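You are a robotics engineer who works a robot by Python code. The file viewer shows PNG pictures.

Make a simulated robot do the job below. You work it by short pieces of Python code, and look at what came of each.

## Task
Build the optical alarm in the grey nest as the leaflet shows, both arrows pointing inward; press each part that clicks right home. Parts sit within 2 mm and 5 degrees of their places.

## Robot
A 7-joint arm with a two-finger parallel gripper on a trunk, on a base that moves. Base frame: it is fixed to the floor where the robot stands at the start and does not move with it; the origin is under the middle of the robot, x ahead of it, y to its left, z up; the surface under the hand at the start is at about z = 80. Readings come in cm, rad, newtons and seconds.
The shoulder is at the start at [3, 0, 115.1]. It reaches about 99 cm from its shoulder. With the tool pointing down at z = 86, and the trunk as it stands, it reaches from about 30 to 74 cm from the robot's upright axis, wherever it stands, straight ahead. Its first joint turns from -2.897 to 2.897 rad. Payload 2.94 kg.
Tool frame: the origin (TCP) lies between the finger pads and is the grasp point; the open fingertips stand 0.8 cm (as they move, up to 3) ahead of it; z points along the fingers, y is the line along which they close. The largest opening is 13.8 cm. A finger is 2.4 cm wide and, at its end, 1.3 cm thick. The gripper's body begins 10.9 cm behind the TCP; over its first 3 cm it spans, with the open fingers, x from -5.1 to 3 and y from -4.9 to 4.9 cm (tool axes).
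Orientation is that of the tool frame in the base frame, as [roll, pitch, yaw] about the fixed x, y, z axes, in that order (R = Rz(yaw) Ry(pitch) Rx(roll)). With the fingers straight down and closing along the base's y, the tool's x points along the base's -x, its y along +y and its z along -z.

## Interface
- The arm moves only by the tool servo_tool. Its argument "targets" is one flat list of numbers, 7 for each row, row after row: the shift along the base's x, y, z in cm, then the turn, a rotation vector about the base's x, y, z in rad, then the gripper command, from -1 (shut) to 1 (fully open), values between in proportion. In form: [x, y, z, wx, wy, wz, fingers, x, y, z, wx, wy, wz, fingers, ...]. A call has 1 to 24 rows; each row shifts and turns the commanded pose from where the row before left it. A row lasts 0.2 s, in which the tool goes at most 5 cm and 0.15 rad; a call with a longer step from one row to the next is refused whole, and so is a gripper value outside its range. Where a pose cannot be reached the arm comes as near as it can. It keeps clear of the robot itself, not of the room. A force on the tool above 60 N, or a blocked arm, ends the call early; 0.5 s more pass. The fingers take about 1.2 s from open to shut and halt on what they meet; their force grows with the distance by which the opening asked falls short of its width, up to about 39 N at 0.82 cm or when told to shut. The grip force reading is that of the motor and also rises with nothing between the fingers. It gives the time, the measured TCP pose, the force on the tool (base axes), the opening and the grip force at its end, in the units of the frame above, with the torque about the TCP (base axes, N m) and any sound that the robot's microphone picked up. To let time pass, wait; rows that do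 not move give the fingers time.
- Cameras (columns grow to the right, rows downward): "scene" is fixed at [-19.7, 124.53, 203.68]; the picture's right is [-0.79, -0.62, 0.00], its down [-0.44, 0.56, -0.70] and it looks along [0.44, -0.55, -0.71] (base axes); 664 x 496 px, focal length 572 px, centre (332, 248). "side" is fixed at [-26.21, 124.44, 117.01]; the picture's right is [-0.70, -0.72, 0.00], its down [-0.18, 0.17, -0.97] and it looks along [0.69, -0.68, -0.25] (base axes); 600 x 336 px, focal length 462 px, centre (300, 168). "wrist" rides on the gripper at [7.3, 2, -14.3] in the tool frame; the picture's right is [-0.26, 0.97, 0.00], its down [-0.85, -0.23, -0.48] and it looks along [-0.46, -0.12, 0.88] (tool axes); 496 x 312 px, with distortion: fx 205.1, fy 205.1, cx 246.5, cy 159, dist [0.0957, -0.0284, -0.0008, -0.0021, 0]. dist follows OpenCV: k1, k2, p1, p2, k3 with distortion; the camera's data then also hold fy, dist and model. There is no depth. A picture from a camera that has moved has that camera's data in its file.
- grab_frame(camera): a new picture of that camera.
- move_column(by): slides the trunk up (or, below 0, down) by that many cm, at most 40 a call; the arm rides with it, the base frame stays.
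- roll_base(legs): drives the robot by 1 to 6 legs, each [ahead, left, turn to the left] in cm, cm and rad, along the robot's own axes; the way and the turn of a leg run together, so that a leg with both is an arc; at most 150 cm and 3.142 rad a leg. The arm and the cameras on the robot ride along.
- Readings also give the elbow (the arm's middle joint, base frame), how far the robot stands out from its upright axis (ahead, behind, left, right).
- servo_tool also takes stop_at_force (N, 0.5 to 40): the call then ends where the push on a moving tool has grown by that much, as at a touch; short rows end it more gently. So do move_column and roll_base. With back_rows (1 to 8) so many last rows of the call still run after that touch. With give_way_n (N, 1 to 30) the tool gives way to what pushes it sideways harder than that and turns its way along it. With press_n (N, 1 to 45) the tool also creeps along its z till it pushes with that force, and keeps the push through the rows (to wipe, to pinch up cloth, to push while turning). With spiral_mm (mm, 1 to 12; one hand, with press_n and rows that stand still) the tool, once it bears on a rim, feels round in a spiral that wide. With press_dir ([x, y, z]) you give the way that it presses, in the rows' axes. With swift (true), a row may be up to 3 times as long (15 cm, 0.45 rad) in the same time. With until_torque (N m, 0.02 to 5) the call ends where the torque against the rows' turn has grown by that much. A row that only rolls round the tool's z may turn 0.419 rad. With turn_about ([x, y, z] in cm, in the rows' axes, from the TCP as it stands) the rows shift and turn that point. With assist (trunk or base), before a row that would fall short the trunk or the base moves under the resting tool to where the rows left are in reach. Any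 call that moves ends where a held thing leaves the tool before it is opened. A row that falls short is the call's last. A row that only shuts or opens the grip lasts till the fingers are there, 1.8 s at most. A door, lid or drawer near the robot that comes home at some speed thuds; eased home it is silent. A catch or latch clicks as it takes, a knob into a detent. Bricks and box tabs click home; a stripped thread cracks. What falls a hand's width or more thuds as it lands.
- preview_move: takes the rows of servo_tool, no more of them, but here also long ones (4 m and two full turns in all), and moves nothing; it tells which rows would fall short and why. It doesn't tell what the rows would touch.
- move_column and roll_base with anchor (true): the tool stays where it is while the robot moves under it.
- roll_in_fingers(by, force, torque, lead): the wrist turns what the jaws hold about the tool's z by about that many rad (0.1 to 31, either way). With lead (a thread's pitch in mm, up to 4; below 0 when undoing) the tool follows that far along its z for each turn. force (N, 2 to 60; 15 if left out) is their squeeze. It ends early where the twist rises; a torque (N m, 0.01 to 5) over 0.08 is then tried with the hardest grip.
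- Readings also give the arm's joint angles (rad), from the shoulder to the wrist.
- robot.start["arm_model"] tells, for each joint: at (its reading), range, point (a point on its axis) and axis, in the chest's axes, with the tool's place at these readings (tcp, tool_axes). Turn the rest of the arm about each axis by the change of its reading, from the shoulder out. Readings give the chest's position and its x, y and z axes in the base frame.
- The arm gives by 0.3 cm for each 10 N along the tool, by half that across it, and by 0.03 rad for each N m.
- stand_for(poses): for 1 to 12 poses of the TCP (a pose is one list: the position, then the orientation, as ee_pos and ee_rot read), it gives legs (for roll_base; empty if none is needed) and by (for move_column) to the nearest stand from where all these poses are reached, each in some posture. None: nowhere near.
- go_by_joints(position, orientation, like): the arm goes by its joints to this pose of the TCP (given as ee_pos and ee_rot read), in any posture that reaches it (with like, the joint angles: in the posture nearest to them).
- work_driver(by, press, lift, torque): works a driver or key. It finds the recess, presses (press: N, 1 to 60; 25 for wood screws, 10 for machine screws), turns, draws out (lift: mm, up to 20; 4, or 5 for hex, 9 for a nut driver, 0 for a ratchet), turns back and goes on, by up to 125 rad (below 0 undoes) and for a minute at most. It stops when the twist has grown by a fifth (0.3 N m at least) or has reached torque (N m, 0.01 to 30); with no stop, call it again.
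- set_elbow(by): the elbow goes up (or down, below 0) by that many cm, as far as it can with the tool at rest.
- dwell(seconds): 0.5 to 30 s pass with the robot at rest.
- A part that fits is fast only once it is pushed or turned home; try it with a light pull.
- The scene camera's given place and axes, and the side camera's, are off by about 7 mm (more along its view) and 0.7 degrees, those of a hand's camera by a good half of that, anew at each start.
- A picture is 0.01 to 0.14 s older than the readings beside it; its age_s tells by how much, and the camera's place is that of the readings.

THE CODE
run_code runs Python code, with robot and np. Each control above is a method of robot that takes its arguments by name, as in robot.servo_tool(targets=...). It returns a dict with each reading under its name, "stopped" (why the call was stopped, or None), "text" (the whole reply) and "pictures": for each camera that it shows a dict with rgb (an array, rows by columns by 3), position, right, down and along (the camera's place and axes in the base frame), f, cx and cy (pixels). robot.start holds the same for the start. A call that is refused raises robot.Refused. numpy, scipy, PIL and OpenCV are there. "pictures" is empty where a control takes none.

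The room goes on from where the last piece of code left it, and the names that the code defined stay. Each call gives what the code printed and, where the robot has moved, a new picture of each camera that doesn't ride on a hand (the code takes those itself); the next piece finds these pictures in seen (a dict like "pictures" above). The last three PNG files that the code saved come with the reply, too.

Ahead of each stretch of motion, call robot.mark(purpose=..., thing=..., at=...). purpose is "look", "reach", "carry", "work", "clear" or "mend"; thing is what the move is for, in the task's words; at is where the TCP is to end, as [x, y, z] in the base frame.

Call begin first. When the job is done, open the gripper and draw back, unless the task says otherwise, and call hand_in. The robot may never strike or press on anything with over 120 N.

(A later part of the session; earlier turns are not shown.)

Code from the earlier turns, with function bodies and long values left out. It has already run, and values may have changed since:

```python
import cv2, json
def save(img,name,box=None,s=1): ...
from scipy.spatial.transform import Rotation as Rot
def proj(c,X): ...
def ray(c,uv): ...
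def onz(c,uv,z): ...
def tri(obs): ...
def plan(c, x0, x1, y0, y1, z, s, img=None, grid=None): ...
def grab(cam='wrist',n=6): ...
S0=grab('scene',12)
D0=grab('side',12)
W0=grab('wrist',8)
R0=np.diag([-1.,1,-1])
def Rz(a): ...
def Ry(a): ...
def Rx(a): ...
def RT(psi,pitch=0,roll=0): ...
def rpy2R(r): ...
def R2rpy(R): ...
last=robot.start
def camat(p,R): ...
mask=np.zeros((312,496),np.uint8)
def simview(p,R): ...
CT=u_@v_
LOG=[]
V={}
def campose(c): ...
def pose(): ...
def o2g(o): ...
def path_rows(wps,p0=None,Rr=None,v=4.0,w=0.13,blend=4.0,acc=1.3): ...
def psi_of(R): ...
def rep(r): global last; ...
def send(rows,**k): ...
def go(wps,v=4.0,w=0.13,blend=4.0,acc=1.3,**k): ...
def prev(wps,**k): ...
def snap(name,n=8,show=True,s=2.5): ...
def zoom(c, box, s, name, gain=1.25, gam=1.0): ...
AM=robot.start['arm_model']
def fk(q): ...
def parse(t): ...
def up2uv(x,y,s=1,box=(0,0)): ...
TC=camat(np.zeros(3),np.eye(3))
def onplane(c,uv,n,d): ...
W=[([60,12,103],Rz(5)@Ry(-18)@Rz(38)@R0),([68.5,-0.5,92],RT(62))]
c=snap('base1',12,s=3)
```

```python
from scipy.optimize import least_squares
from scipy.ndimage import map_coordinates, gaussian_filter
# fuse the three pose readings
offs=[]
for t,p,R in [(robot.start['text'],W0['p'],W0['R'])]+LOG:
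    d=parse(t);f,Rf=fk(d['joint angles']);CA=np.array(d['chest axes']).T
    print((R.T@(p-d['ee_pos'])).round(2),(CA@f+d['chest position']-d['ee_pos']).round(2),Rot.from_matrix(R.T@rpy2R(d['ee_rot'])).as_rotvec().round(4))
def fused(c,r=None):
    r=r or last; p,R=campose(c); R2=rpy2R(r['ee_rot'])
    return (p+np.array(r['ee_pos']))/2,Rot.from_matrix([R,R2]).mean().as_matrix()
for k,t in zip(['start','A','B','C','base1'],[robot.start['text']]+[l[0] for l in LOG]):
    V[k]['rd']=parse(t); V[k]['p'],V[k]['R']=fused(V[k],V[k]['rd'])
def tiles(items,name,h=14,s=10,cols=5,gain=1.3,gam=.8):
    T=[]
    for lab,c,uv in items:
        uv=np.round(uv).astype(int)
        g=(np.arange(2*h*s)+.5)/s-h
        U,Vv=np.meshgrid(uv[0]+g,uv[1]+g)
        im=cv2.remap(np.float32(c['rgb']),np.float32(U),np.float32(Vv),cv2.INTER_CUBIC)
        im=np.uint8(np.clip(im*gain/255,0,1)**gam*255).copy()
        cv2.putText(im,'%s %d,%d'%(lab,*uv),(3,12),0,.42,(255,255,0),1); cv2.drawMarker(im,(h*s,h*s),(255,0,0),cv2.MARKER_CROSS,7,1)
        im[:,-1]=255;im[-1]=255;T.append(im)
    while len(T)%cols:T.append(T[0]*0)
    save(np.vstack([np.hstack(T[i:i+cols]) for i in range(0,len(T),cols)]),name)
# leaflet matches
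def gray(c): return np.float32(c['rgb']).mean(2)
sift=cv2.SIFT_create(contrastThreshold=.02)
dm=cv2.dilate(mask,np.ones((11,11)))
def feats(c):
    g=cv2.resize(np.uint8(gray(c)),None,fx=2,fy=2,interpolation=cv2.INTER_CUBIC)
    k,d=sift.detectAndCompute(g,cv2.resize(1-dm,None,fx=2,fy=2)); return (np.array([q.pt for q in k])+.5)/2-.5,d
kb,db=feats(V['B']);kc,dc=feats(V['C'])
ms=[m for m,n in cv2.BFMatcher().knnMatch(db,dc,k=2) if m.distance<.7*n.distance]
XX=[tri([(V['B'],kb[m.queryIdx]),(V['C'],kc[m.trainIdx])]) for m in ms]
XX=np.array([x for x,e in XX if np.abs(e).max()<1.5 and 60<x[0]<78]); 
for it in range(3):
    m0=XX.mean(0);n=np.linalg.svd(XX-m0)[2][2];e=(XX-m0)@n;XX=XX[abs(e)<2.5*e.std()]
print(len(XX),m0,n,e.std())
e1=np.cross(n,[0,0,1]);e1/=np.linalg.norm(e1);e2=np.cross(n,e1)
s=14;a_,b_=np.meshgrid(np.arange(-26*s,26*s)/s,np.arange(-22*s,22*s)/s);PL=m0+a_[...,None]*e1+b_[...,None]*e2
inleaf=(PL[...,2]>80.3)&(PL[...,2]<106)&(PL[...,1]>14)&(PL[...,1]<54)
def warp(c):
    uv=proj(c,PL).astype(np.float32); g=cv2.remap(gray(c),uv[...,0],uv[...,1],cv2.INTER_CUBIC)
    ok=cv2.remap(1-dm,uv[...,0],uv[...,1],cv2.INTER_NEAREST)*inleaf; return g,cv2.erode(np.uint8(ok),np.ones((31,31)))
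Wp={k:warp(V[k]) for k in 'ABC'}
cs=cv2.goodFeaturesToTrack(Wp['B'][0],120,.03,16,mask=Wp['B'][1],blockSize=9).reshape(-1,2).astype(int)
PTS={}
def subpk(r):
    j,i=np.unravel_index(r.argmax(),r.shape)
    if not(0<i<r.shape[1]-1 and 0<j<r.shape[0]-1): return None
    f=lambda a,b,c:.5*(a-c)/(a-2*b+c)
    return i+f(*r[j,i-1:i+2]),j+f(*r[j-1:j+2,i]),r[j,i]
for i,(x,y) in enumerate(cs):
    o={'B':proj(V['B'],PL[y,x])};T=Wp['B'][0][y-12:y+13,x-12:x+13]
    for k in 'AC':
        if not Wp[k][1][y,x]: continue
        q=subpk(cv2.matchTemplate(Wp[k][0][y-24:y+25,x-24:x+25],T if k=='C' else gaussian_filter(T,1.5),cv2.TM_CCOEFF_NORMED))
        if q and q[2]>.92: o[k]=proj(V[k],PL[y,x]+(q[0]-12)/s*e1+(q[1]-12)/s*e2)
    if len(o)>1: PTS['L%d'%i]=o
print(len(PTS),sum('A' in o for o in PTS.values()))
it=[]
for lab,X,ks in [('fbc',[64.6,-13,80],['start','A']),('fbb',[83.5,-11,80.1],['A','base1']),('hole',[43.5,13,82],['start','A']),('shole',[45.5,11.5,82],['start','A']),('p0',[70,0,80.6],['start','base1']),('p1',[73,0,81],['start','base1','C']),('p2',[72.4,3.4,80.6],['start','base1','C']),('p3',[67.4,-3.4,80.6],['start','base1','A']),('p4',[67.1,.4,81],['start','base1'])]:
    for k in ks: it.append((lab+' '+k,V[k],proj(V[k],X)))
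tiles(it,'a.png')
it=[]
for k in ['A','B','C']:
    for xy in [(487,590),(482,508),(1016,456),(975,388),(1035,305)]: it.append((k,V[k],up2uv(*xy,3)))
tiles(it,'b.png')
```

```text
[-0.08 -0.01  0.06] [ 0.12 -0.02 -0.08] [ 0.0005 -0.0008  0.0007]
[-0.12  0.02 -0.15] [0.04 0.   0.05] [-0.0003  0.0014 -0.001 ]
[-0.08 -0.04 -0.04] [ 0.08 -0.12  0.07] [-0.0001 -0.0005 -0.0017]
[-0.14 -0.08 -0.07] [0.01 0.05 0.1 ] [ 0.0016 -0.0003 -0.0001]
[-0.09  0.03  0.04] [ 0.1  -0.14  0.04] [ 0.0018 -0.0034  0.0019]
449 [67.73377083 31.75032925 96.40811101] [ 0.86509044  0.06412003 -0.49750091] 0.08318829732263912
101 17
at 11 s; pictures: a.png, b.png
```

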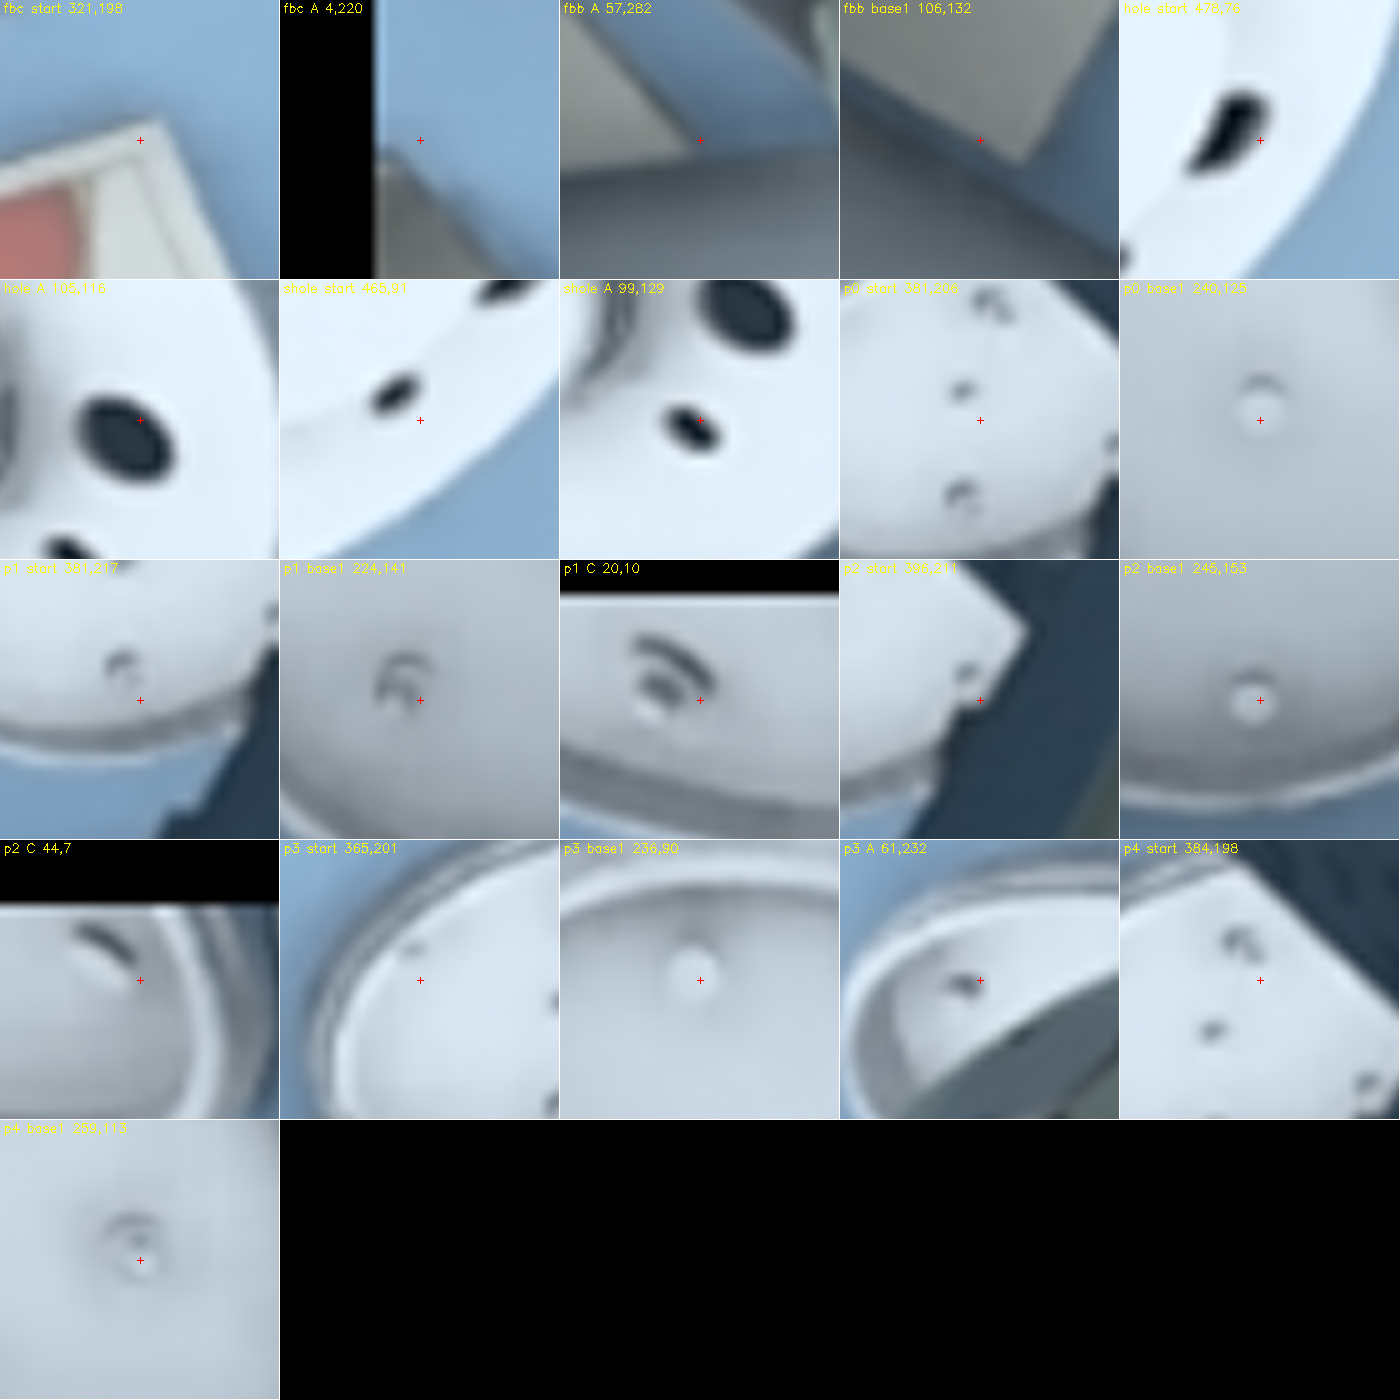

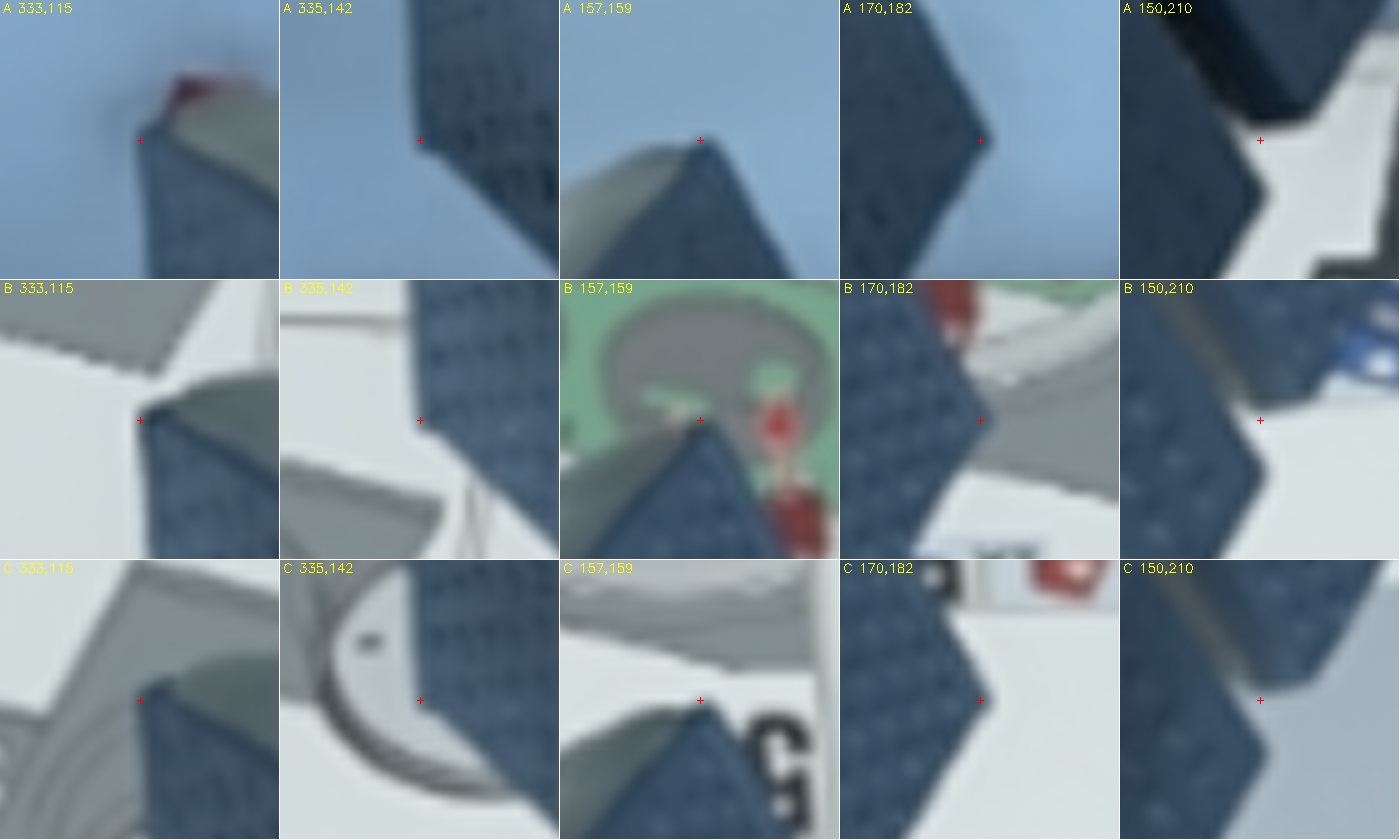

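```python
ct=np.array([7.25,1.95,-14.33])
for k in V: V[k]['p'],V[k]['R']=fused(V[k],V[k]['rd'])
CAL={'m':np.zeros(6),'d':{}}
def cam(k,m=None,d=None,tool=False):
    c=V[k]; m=CAL['m'] if m is None else m; d=CAL['d'].get(k,np.zeros(6)) if d is None else d
    if tool: R=np.eye(3);p=np.zeros(3)
    else: R=Rot.from_rotvec(d[3:]).as_matrix()@c['R']; p=c['p']+d[:3]
    C=R@Rot.from_rotvec(m[3:]).as_matrix()@CT
    o=dict(c);o.update(position=p+R@(ct+m[:3]),right=C[:,0],down=C[:,1],along=C[:,2]);return o
def snap(name,n=10,show=True,s=3):
    c=grab('wrist',n); c['rd']=parse(last['text']); c['p'],c['R']=fused(c); c['op']=last['opening']; V[name]=c
    if show: save(np.clip(c['rgb'][::-1,::-1]*1.25,0,255),'w.png',None,s)
    return cam(name)
def pose():
    return fused(robot.grab_frame(camera='wrist')['pictures']['wrist'])
def circ(q,a):
    a=np.radians(a); return np.stack([q[0]+q[3]*np.cos(a),q[1]+q[3]*np.sin(a),np.full(len(a),q[2])],-1)
def edge_at(c,uv,nr,w=3,sign=0,wt=(1/3,1/3,1/3),thr=3):
    ts=np.arange(-w-1,w+1.01,.1); g=np.float32(c['rgb'])@np.array(wt,np.float32)
    P_=uv[:,None,:]+ts[None,:,None]*nr[:,None,:]; tg=np.stack([-nr[:,1],nr[:,0]],1)
    pr=np.mean([map_coordinates(g,[P_[...,1]+o*tg[:,1:2],P_[...,0]+o*tg[:,0:1]],order=3,mode='nearest') for o in(-.7,0,.7)],0)
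    gr=(pr[:,10:]-pr[:,:-10]); tt=ts[5:-5]; gr=np.abs(gr) if sign==0 else gr*sign
    i=gr.argmax(1); ok=(gr.max(1)>thr)&(i>0)&(i<len(tt)-1)
    e=uv+tt[i][:,None]*nr; H,Wd=g.shape; ok&=(e[:,0]>2)&(e[:,0]<Wd-3)&(e[:,1]>2)&(e[:,1]<H-3)
    return e,ok
def cedges(c,q,a,**k):
    a=np.asarray(a,float); uv=proj(c,circ(q,a)); t=proj(c,circ(q,a+.5))-uv; nr=np.stack([t[:,1],-t[:,0]],1); nr/=np.linalg.norm(nr,axis=1,keepdims=True)
    nr*=np.sign(((uv-proj(c,np.array(q[:3])))*nr).sum(1))[:,None]
    e,ok=edge_at(c,uv,nr,**k); return e[ok]
def cres(c,q,e):
    X=onz(c,e,q[2]); a=np.degrees(np.arctan2(X[:,1]-q[1],X[:,0]-q[0]))
    uv=proj(c,circ(q,a)); t=proj(c,circ(q,a+.5))-uv; nr=np.stack([t[:,1],-t[:,0]],1); nr/=np.linalg.norm(nr,axis=1,keepdims=True)
    return ((e-uv)*nr).sum(1)
def cfit(obs,q,free=(0,1,2,3),ws=(3,2,1.2),msk=None,pr=True,**k):
    q=np.array(q,float);free=list(free)
    for w in ws:
        E=[cedges(c,q,a,w=w,**k) for c,a in obs]
        if msk is not None: E=[e[msk[np.int32(e[:,1]),np.int32(e[:,0])]==0] for e in E]
        def f(x):
            qq=q.copy();qq[free]=x;return np.concatenate([cres(c,qq,e) for (c,a),e in zip(obs,E) if len(e)])
        s_=least_squares(f,q[free],loss='cauchy',f_scale=.3); q[free]=s_.x
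    if pr: print('circle',q.round(3),'n',[len(e) for e in E],'med %.2f'%np.median(abs(s_.fun)))
    return q,E
def over(c,ctr,h,s,curves=(),pts=(),gain=1.3,gam=.8,flip=True):
    uv=np.round(proj(c,ctr)); g=(np.arange(int(2*h*s))+.5)/s-h; sg=-1 if flip else 1
    U,Vv=np.meshgrid(uv[0]+sg*g,uv[1]+sg*g)
    im=np.uint8(np.clip(cv2.remap(np.float32(c['rgb']),np.float32(U),np.float32(Vv),cv2.INTER_CUBIC)*gain/255,0,1)**gam*255).copy()
    T=lambda p:((sg*(p-uv)+h)*s-.5)
    cols=[(255,0,0),(0,255,0),(255,255,0),(255,0,255),(0,255,255)]
    for i,X in enumerate(curves): cv2.polylines(im,[np.int32(T(proj(c,X))*16)],False,cols[i%5],1,cv2.LINE_AA,4)
    for e in pts:
        for p in T(np.asarray(e).reshape(-1,2)): cv2.circle(im,tuple(np.int32(np.round(p))),1,(0,255,255),-1)
    return im
AA=np.arange(0,361,4.)
def arc(a,b,st=3): return np.arange(a,b+.01,st)
CIR={}
q,E=cfit([(cam('A'),AA),(cam('base1'),AA),(cam('start'),AA)],[54.9,-3.4,81.6,2.9],ws=(4,3,1.5),msk=dm,wt=(1,0,0),sign=-1,thr=10); CIR['orange']=(q,dict(zip(['A','base1','start'],E)))
q,E=cfit([(cam('A'),AA),(cam('base1'),AA),(cam('start'),AA)],[42.6,8.8,81.8,6.05],ws=(4,3,1.5),msk=dm,wt=(1,0,0),sign=-1,thr=10); CIR['cover']=(q,dict(zip(['A','base1','start'],E)))
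ims=[[over(cam(k),q[:3],65,3.5,[circ(q,AA)],[e]) for k,e in Es.items()] for q,Es in CIR.values()]
save(np.vstack([np.hstack(r) for r in ims]),'a.png')
PTS.update({'fbb':{'A':(56.6,283.5),'base1':(110.2,134.7)},'shole':{'start':(462.5,88.4),'A':(98.2,129.9)},'p0':{'start':(379.9,204.4),'base1':(240.1,124.1)},'p1':{'base1':(222.1,142.2),'C':(15,10.7)},'p2':{'base1':(244.3,153.2),'C':(39.8,5.8)},'p3':{'base1':(235.3,89.3),'A':(58.6,234.1)}})
FC=[([1.2,6.91,.8],(332.7,114.7)),([-1.2,6.91,.8],(334.5,142.6)),([1.2,-6.91,.8],(157.8,158.3)),([-1.2,-6.91,.8],(171.6,182.2))]
def BA(fw=1/1.0,keep=True):
    ks=sorted({k for o in PTS.values() for k in o}|{k for q,E in CIR.values() for k in E}); cn=list(CIR); pn=list(PTS)
    x0=np.r_[CAL['m'],np.concatenate([CAL['d'].get(k,np.zeros(6)) for k in ks]),np.concatenate([CIR[n][0] for n in cn])]
    ob={k:([i for i,n in enumerate(pn) if k in PTS[n]],np.array([PTS[n][k] for n in pn if k in PTS[n]],float)) for k in ks}
    sig=np.array([.3 if n[0]=='L' else .4 for n in pn]); out_={}
    def f(x):
        m=x[:6];D=x[6:6+6*len(ks)].reshape(-1,6);Q=x[6+6*len(ks):].reshape(-1,4);C={k:cam(k,m,d) for k,d in zip(ks,D)}
        r=[m[:3]/.3,m[3:]/.006,(D[:,:3]/.04).ravel(),(D[:,3:]/.001).ravel()]
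        A=np.zeros((len(pn),3,3));b=np.zeros((len(pn),3))
        for k in ks:
            i,uv=ob[k]
            if len(i): d=ray(C[k],uv);M=np.eye(3)-d[:,:,None]*d[:,None,:];A[i]+=M;b[i]+=M@C[k]['position']
        X=np.linalg.solve(A,b[...,None])[...,0]; out_['X']=X
        for k in ks:
            i,uv=ob[k]
            if len(i): r.append(((proj(C[k],X[i])-uv)/sig[i,None]).ravel())
        for n,q in zip(cn,Q):
            for k,e in CIR[n][1].items():
                if len(e): r.append(cres(C[k],q,e)/.6)
        tc=cam(ks[0],m,tool=True)
        r.append(np.concatenate([(proj(tc,X_)-uv)*fw for X_,uv in FC]))
        return np.concatenate(r)
    s_=least_squares(f,x0,loss='soft_l1',f_scale=1.5,x_scale='jac'); x=s_.x
    sd_=np.sqrt(np.diag(np.linalg.pinv(s_.jac.T@s_.jac)))
    print('mount',x[:3].round(3),x[3:6].round(4),'sd',sd_[:3].round(3),sd_[3:6].round(4),'cost',round(s_.cost,1),len(s_.fun)); print('finger res',(s_.fun[-2*len(FC):]/fw).round(1))
    Q=x[6+6*len(ks):].reshape(-1,4)
    print({n:q.round(2).tolist() for n,q in zip(cn,Q)}); print({n:X.round(2).tolist() for n,X in zip(pn,out_['X']) if n[0]!='L'})
    if keep:
        CAL['m']=x[:6];CAL['d']=dict(zip(ks,x[6:6+6*len(ks)].reshape(-1,6))); CAL['X']=dict(zip(pn,out_['X']))
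        for n,q in zip(cn,Q): CIR[n]=(q,CIR[n][1])
        print({k:np.r_[d[:3].round(2),(d[3:]*1e3).round(1)].tolist() for k,d in CAL['d'].items()})
BA(1e-3,False);BA(1.0)
```

```text
circle [54.672 -3.38  81.57   2.922] n [85, 37, 0] med 0.21
circle [42.638  8.826 81.724  6.051] n [91, 23, 40] med 0.20
mount [-0.14   0.031  0.176] [-0.0068 -0.0022  0.0031] sd [0.084 0.081 0.096] [0.0014 0.002  0.0012] cost 32.5 758
finger res [-1.7 -0.6 -1.4  0.5  0.7  0.5 -0.1  0.1]
{'orange': [54.56, -3.0, 81.24, 2.89], 'cover': [42.59, 9.31, 81.58, 5.99]}
{'fbb': [83.14, -10.18, 80.17], 'shole': [45.57, 11.69, 81.62], 'p0': [69.87, 0.11, 80.51], 'p1': [73.09, 0.13, 81.14], 'p2': [72.34, 3.53, 80.65], 'p3': [67.29, -3.27, 80.57]}
mount [-0.142 -0.015  0.223] [-0.0069 -0.0028  0.003 ] sd [0.048 0.047 0.059] [0.0013 0.0019 0.0011] cost 34.3 758
finger res [-0.9 -0.7 -0.6  0.4  0.9  0.5  0.2  0.1]
{'orange': [54.61, -3.02, 81.2, 2.89], 'cover': [42.64, 9.28, 81.55, 5.99]}
{'fbb': [83.17, -10.19, 80.17], 'shole': [45.61, 11.66, 81.58], 'p0': [69.91, 0.08, 80.49], 'p1': [73.13, 0.11, 81.13], 'p2': [72.39, 3.51, 80.64], 'p3': [67.33, -3.29, 80.55]}
{'A': [-0.02, 0.06, 0.01, 0.3, 0.4, -0.3], 'B': [-0.0, -0.04, -0.04, -0.5, 0.2, -0.4], 'C': [0.0, -0.0, 0.03, 0.4, -0.3, 0.5], 'base1': [-0.0, -0.01, 0.0, 0.1, 0.2, 0.1], 'start': [0.03, 0.0, -0.01, -0.3, -0.3, -0.3]}
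at 11 s; pictures: a.png
```

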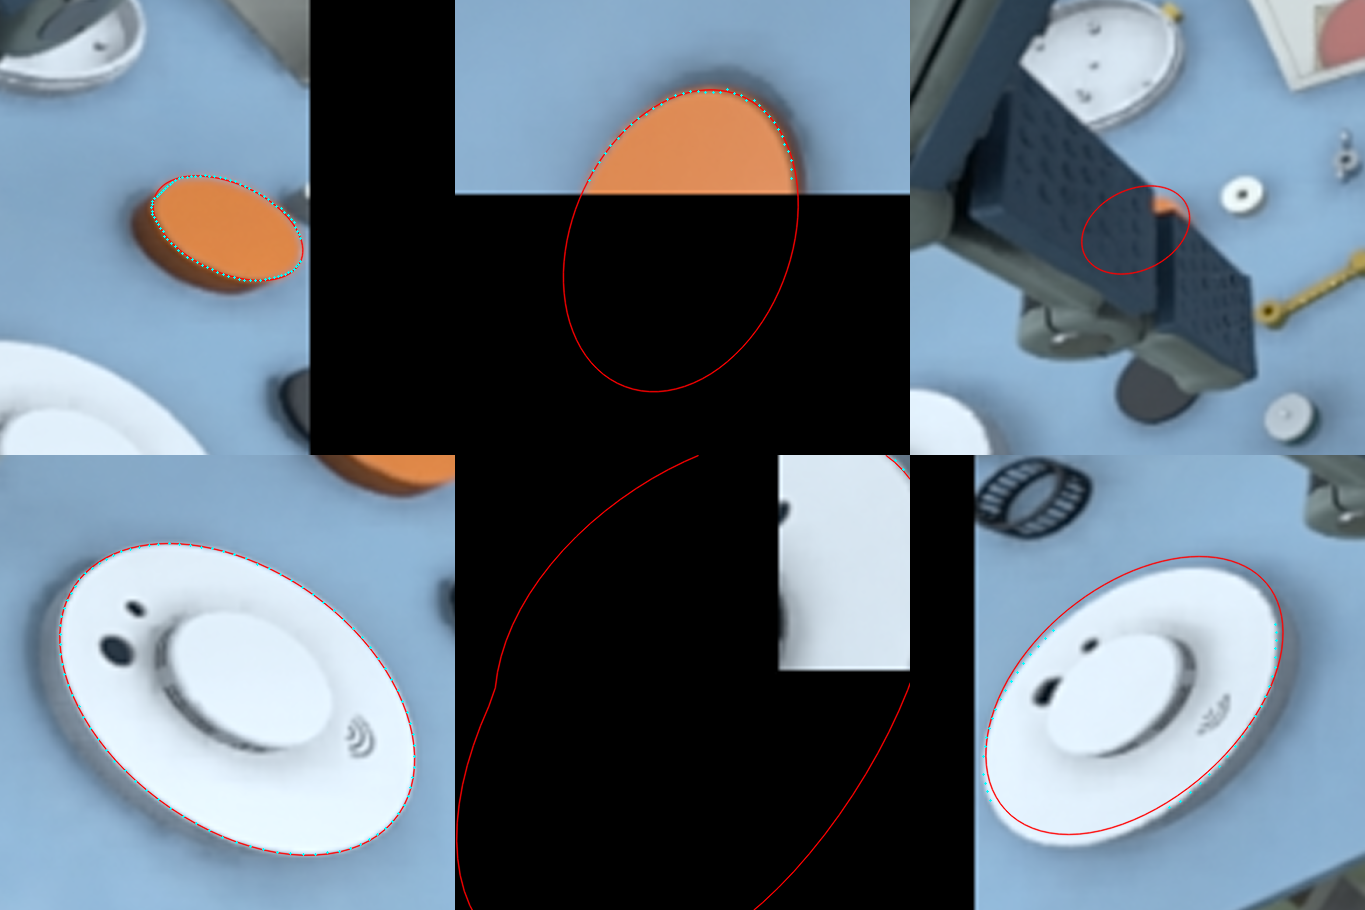

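```python
ks=['A','base1','start']
q,E=cfit([(cam(k),AA) for k in ks],CIR['cover'][0],ws=(1.5,1),msk=dm,wt=(1,0,0),sign=-1,thr=10); CIR['cover']=(q,dict(zip(ks,E)))
BA()
bq=[69.91,0.08,81.0,5.7]
ims=[]
for k in ['base1','start','A','C']:
    ims.append(over(cam(k),[70,0,80.5],55,6,[circ(bq,AA),circ([69.91,.08,80,6.0],AA)]))
save(np.vstack([np.hstack(ims[:2]),np.hstack(ims[2:])]),'a.png')
ims=[]
for k in ['base1','start','A','C']:
    ims.append(over(cam(k),[70,0,80.5],55,6,gain=1.2,gam=1.3))
save(np.vstack([np.hstack(ims[:2]),np.hstack(ims[2:])]),'b.png')
save(plan(cam('A'),30,50,18,41,80.6,55,img=np.clip(V['A']['rgb']*2.2,0,255),grid=1),'c.png')
```

```text
circle [42.632  9.278 81.542  5.993] n [91, 23, 90] med 0.10
mount [-0.141 -0.01   0.222] [-0.0068 -0.0028  0.0032] sd [0.047 0.046 0.059] [0.0013 0.0018 0.0011] cost 35.4 808
finger res [-1.  -0.7 -0.7  0.5  0.9  0.6  0.2  0.2]
{'orange': [54.6, -3.02, 81.2, 2.89], 'cover': [42.63, 9.28, 81.54, 5.99]}
{'fbb': [83.17, -10.2, 80.16], 'shole': [45.61, 11.67, 81.58], 'p0': [69.9, 0.07, 80.51], 'p1': [73.13, 0.1, 81.12], 'p2': [72.39, 3.51, 80.63], 'p3': [67.33, -3.29, 80.54]}
{'A': [-0.02, 0.06, 0.01, 0.3, 0.4, -0.3], 'B': [-0.0, -0.04, -0.04, -0.6, 0.2, -0.4], 'C': [0.0, -0.0, 0.03, 0.4, -0.3, 0.5], 'base1': [-0.0, -0.01, -0.0, 0.1, 0.1, 0.1], 'start': [0.03, 0.0, -0.01, -0.3, -0.4, -0.3]}
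at 11 s; pictures: a.png, b.png, c.png
```

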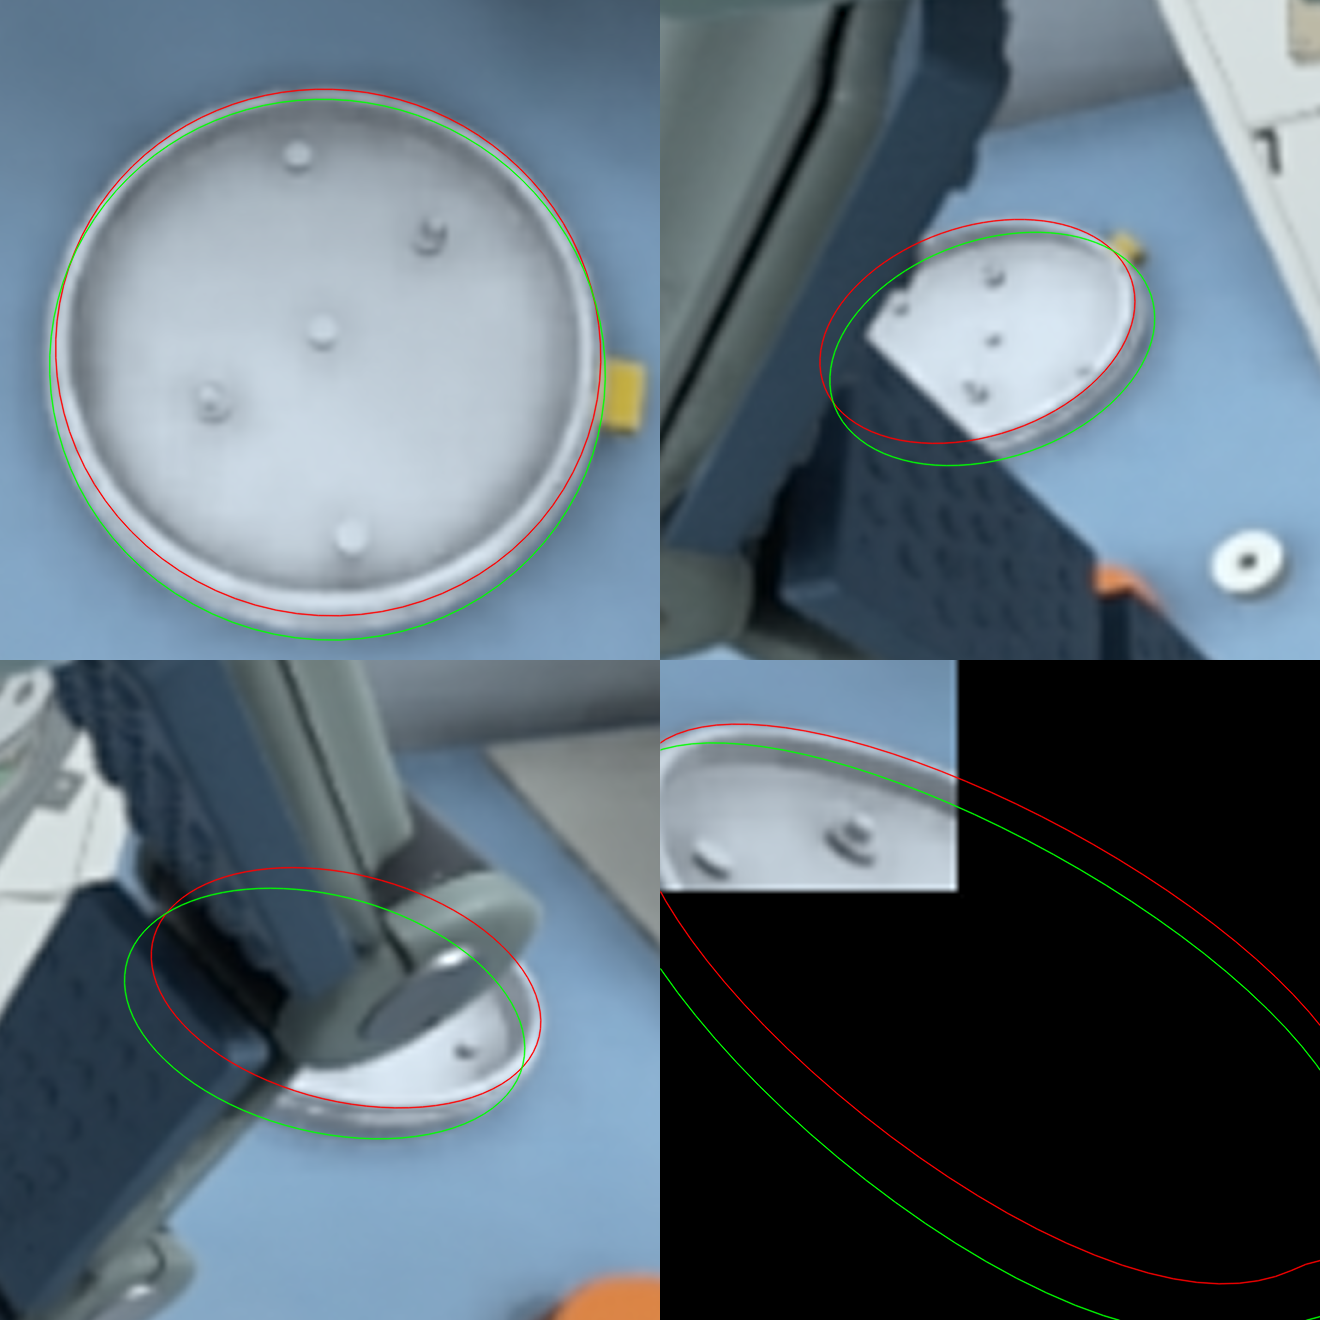

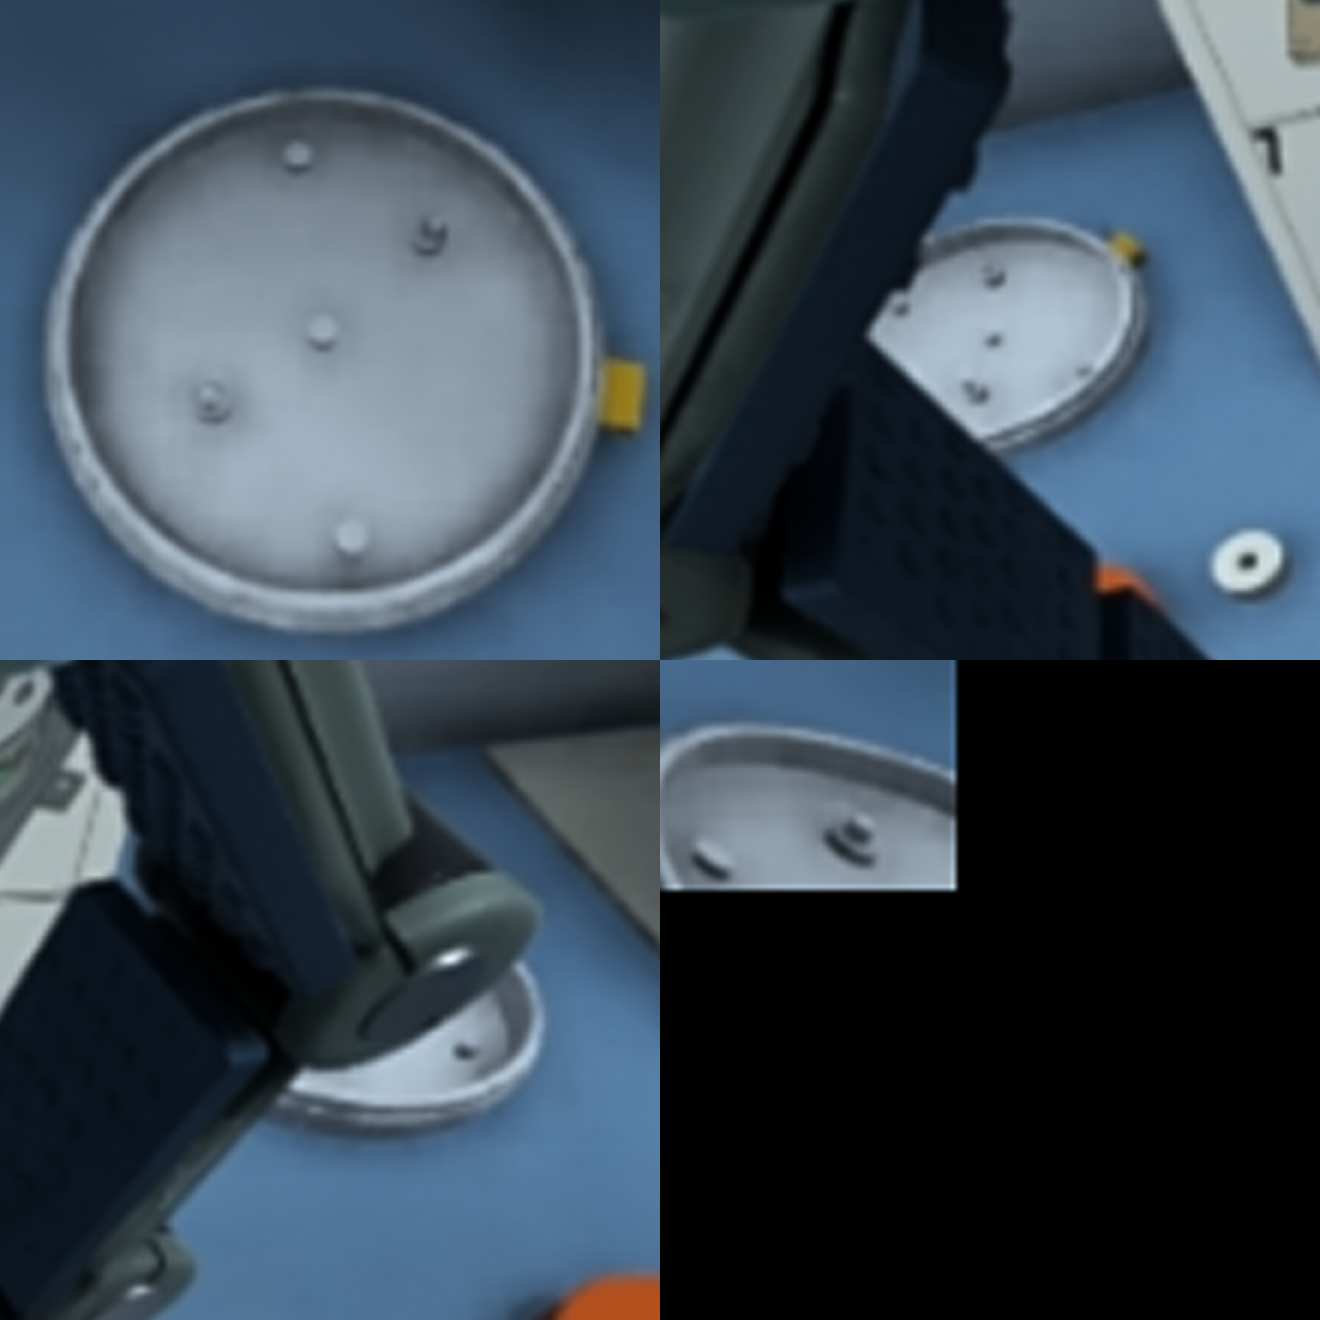

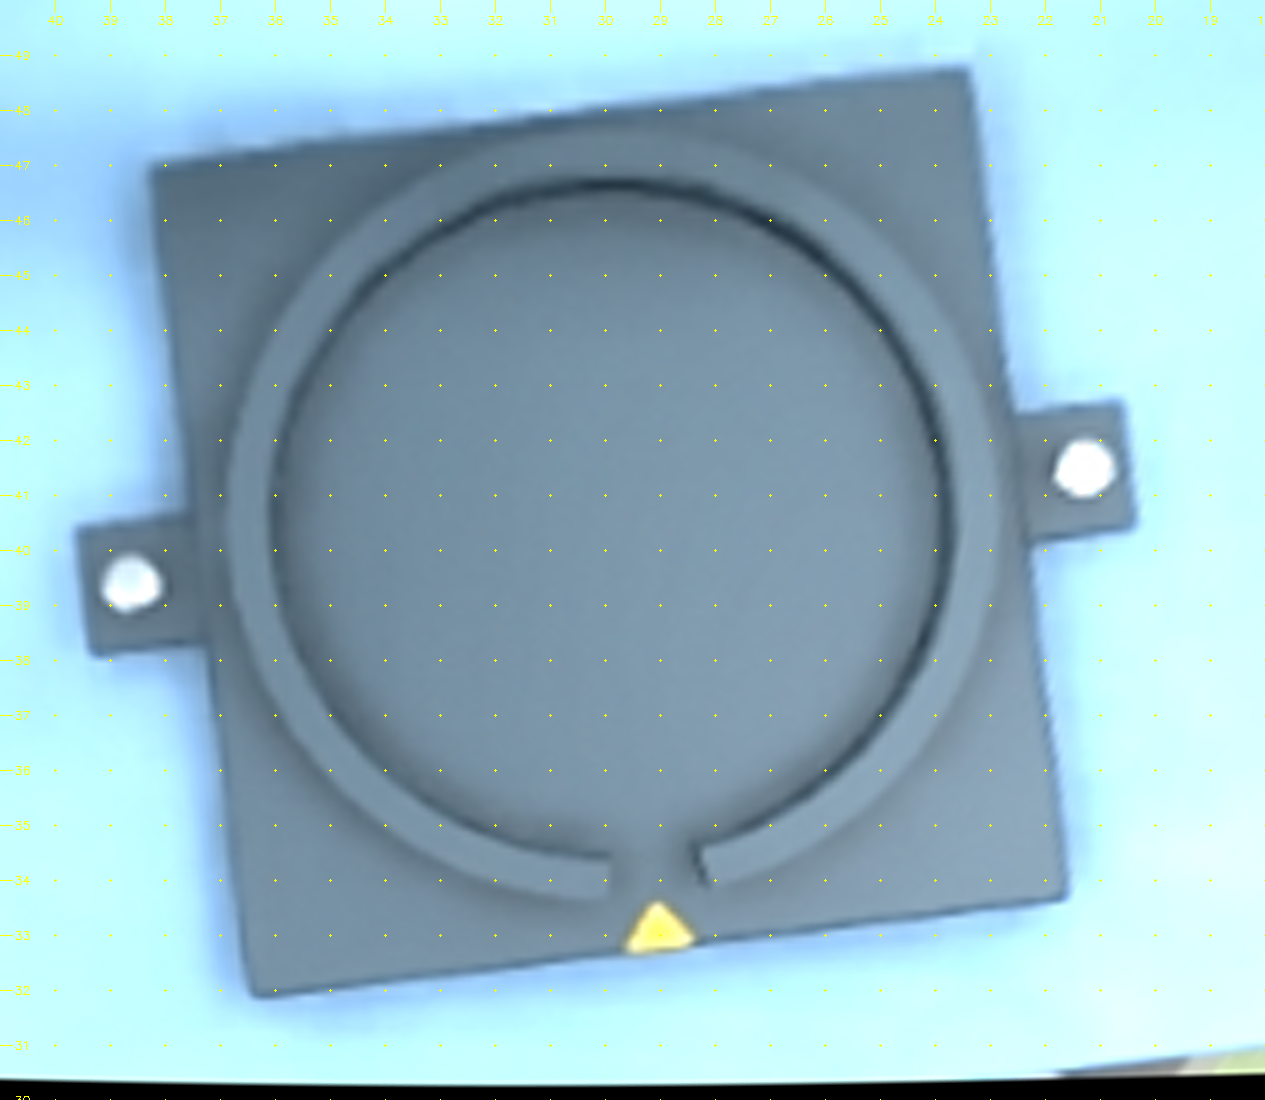

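```python
im=np.hstack([cv2.resize(np.clip(D0['rgb'][145:175,350:390]*1.5,0,255),None,fx=18,fy=18,interpolation=cv2.INTER_CUBIC),cv2.resize(np.clip(D0['rgb'][183:213,385:425]*2.5,0,255),None,fx=18,fy=18,interpolation=cv2.INTER_CUBIC)])
save(im,'a.png')
robot.mark(purpose='reach',thing='white base of the optical alarm',at=[69.9,0.1,82.2])
go([([69.91,0.08,87],RT(62),13.0),([69.91,0.08,83.8],RT(62),12.7)]); c=snap('base2',12)
save(plan(c,62,78,-8,8,80.5,60,grid=1),'b.png')
```

```text
t 12.7 stop None | p [69.99  0.1  83.85] read [69.93, 0.12, 83.95] psi 61.99 z [ 3.0e-04 -6.6e-03 -1.0e+00] F [-0.2, -0.5, -0.5] T [0.0, -0.02, 0.03] op 12.67 gf 0.1 
  q [0.154, 1.225, 0.377, 0.883, -0.408, 1.093, -0.906]
  > joints allow a turn about the tool's z of: [4.363, -2.269]
at 13 s; pictures: scene, side, a.png, w.png, b.png
```

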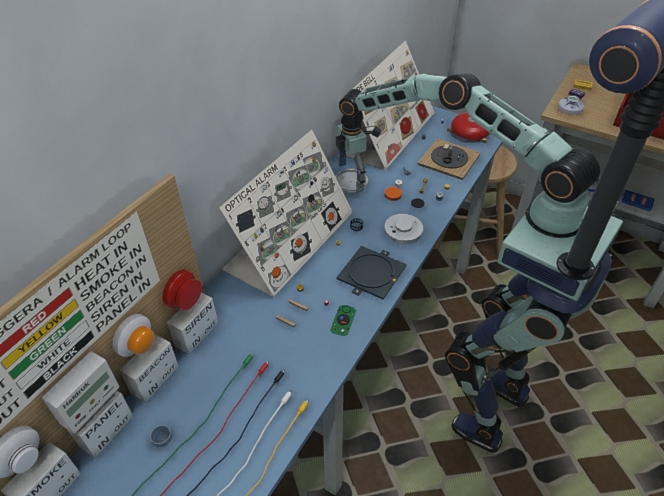

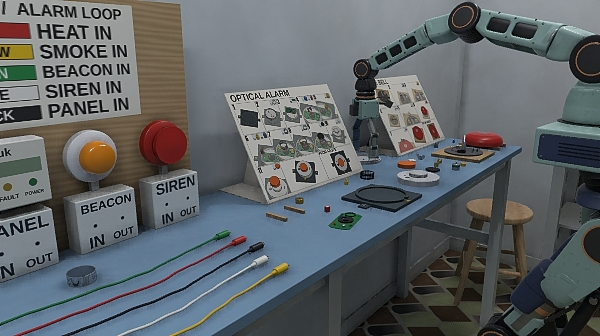

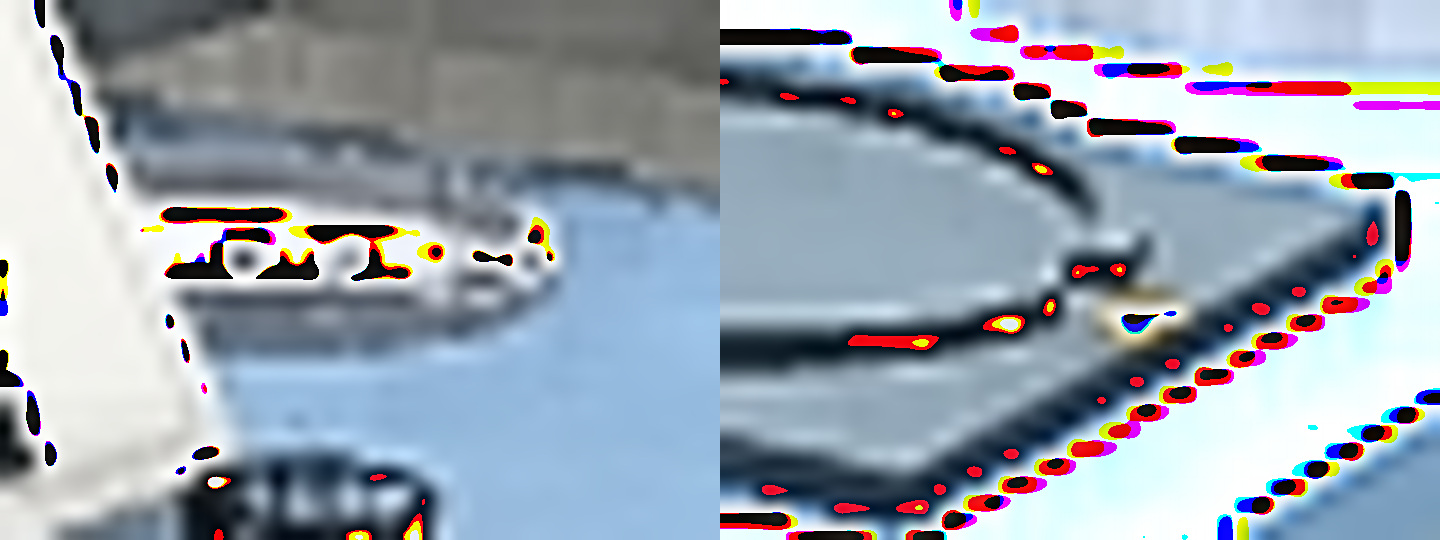

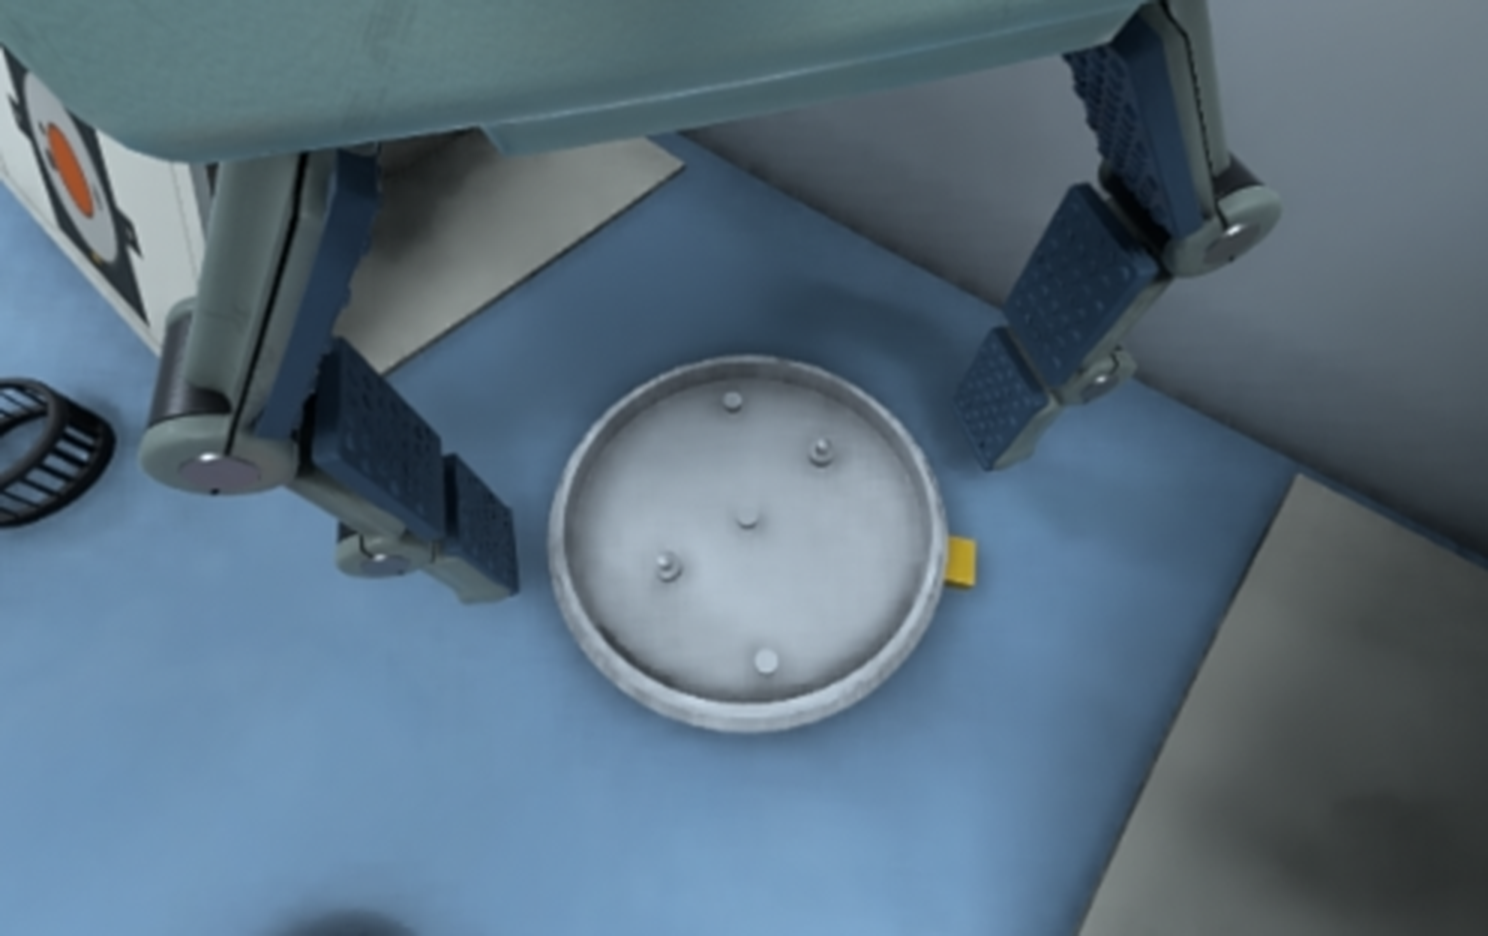

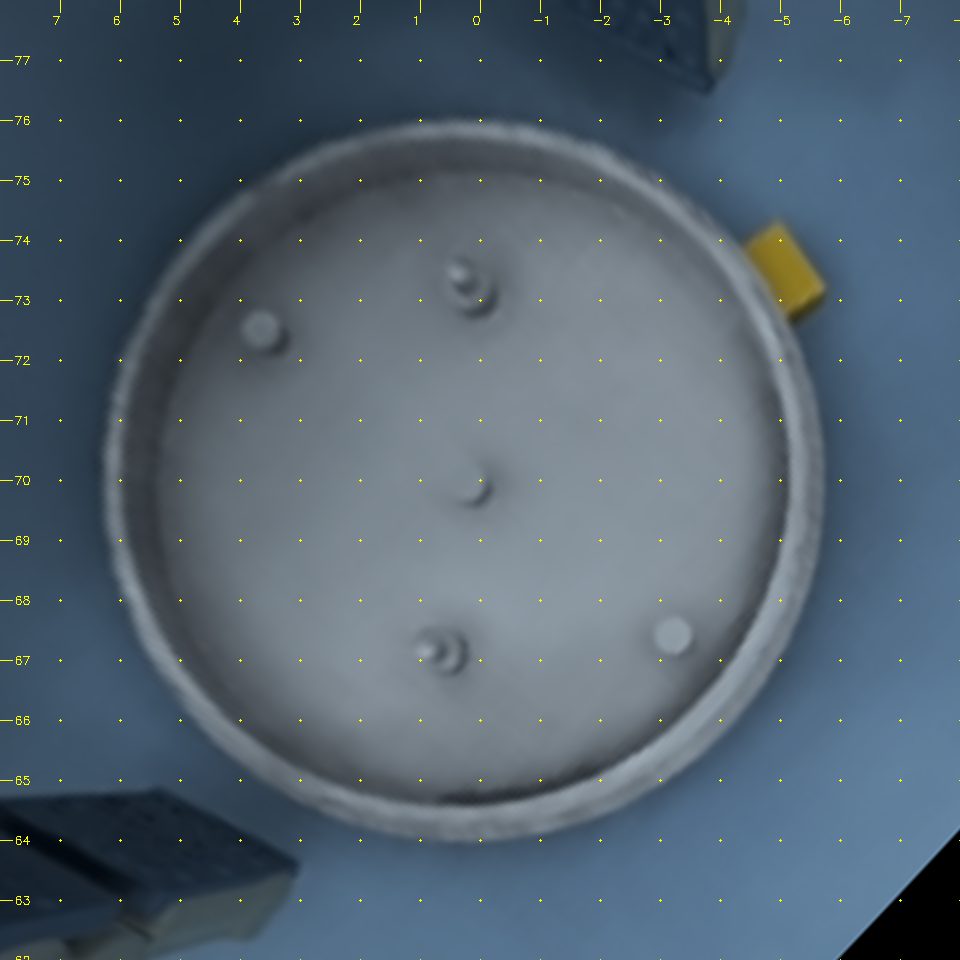

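```python
_save=save
def save(img,name,box=None,s=1): _save(np.clip(img,0,255),name,box,s)
tg=[([42,33,97],RT(15)),([62,35,100.5],Rz(5)@Ry(-46)@Rz(15)@R0),([63.5,30.5,105],Rz(5)@Ry(-42)@Rz(15)@R0),([68.5,-0.5,92],RT(62)),([69.91,0.08,83.8],RT(62))]
ct_old=np.array([7.3,1.956,-14.3]); R_=campose(W0)[1]
me=[(W0['position']-R_@ct_old,R_)]+[(l[1],l[2]) for l in LOG[:3]]+[(V['base1']['p'],V['base1']['R'])]
cp,cR=V['start']['p'].copy(),V['start']['R'].copy()
for (tp,tR),(mp,mR),k in zip(tg,me,['A','B','C','base1','base2']):
    cp=cp+tp-mp;cR=tR@mR.T@cR; print(k,(V[k]['p']-cp).round(2),Rot.from_matrix(V[k]['R']@cR.T).as_rotvec().round(4),'| vs target',(V[k]['p']-tp).round(2),Rot.from_matrix(V[k]['R']@tR.T).as_rotvec().round(4))
tc=cam('base2',tool=True)
for nm,xy,x in [('Ltip',(488,590),1.2),('Ltip',(518,592),1.2),('Lfar',(482,506),-1.2),('Lfar',(512,510),-1.2),('Rtip',(1013,459),1.2),('Rtip',(987,473),1.2),('Lk',(137,463),1.3),('Lk',(221,474),1.3),('Rk',(1283,207),1.3),('Rk',(1229,243),1.3)]:
    print(nm,onplane(tc,up2uv(*xy,3),[1,0,0],x).round(2))
c=cam('base2')
save(over(c,[70,0,80.5],85,8,gain=1.25,gam=1.2),'a.png')
it=[('f',V['base2'],up2uv(*xy,3)) for xy in [(518,592),(512,510),(987,473),(955,405),(750,715),(1298,472),(686,165),(962,562),(560,560),(600,670)]]
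tiles(it,'b.png')
```

```text
A [ 0.19 -0.04 -0.03] [-0.0029  0.0051 -0.0004] | vs target [ 0.12 -0.03 -0.02] [-0.003   0.0047 -0.0007]
B [ 0.05  0.07 -0.  ] [0.0034 0.0037 0.0015] | vs target [-0.22  0.08 -0.06] [ 0.0051 -0.0006  0.0042]
C [-0.01  0.03 -0.08] [0.0011 0.0014 0.0006] | vs target [-0.08 -0.04 -0.15] [-0.0028 -0.0025  0.0001]
base1 [ 0.02  0.05 -0.08] [ 0.005   0.0005 -0.002 ] | vs target [-0.01  0.04 -0.11] [ 0.0048 -0.0022 -0.0016]
base2 [ 0.11  0.08 -0.03] [-0.0016  0.0002 -0.0022] | vs target [0.08 0.02 0.05] [-0.0066 -0.0003 -0.0002]
Ltip [1.2  6.91 0.63]
Ltip [1.2  6.42 1.28]
Lfar [-1.2   6.98  0.83]
Lfar [-1.2   6.43  1.44]
Rtip [ 1.2  -7.07  0.97]
Rtip [ 1.2  -6.52  1.52]
Lk [ 1.3   8.44 -6.88]
Lk [ 1.3   7.91 -6.28]
Rk [ 1.3  -8.27 -6.93]
Rk [ 1.3  -7.81 -6.35]
at 13 s; pictures: a.png, b.png
```

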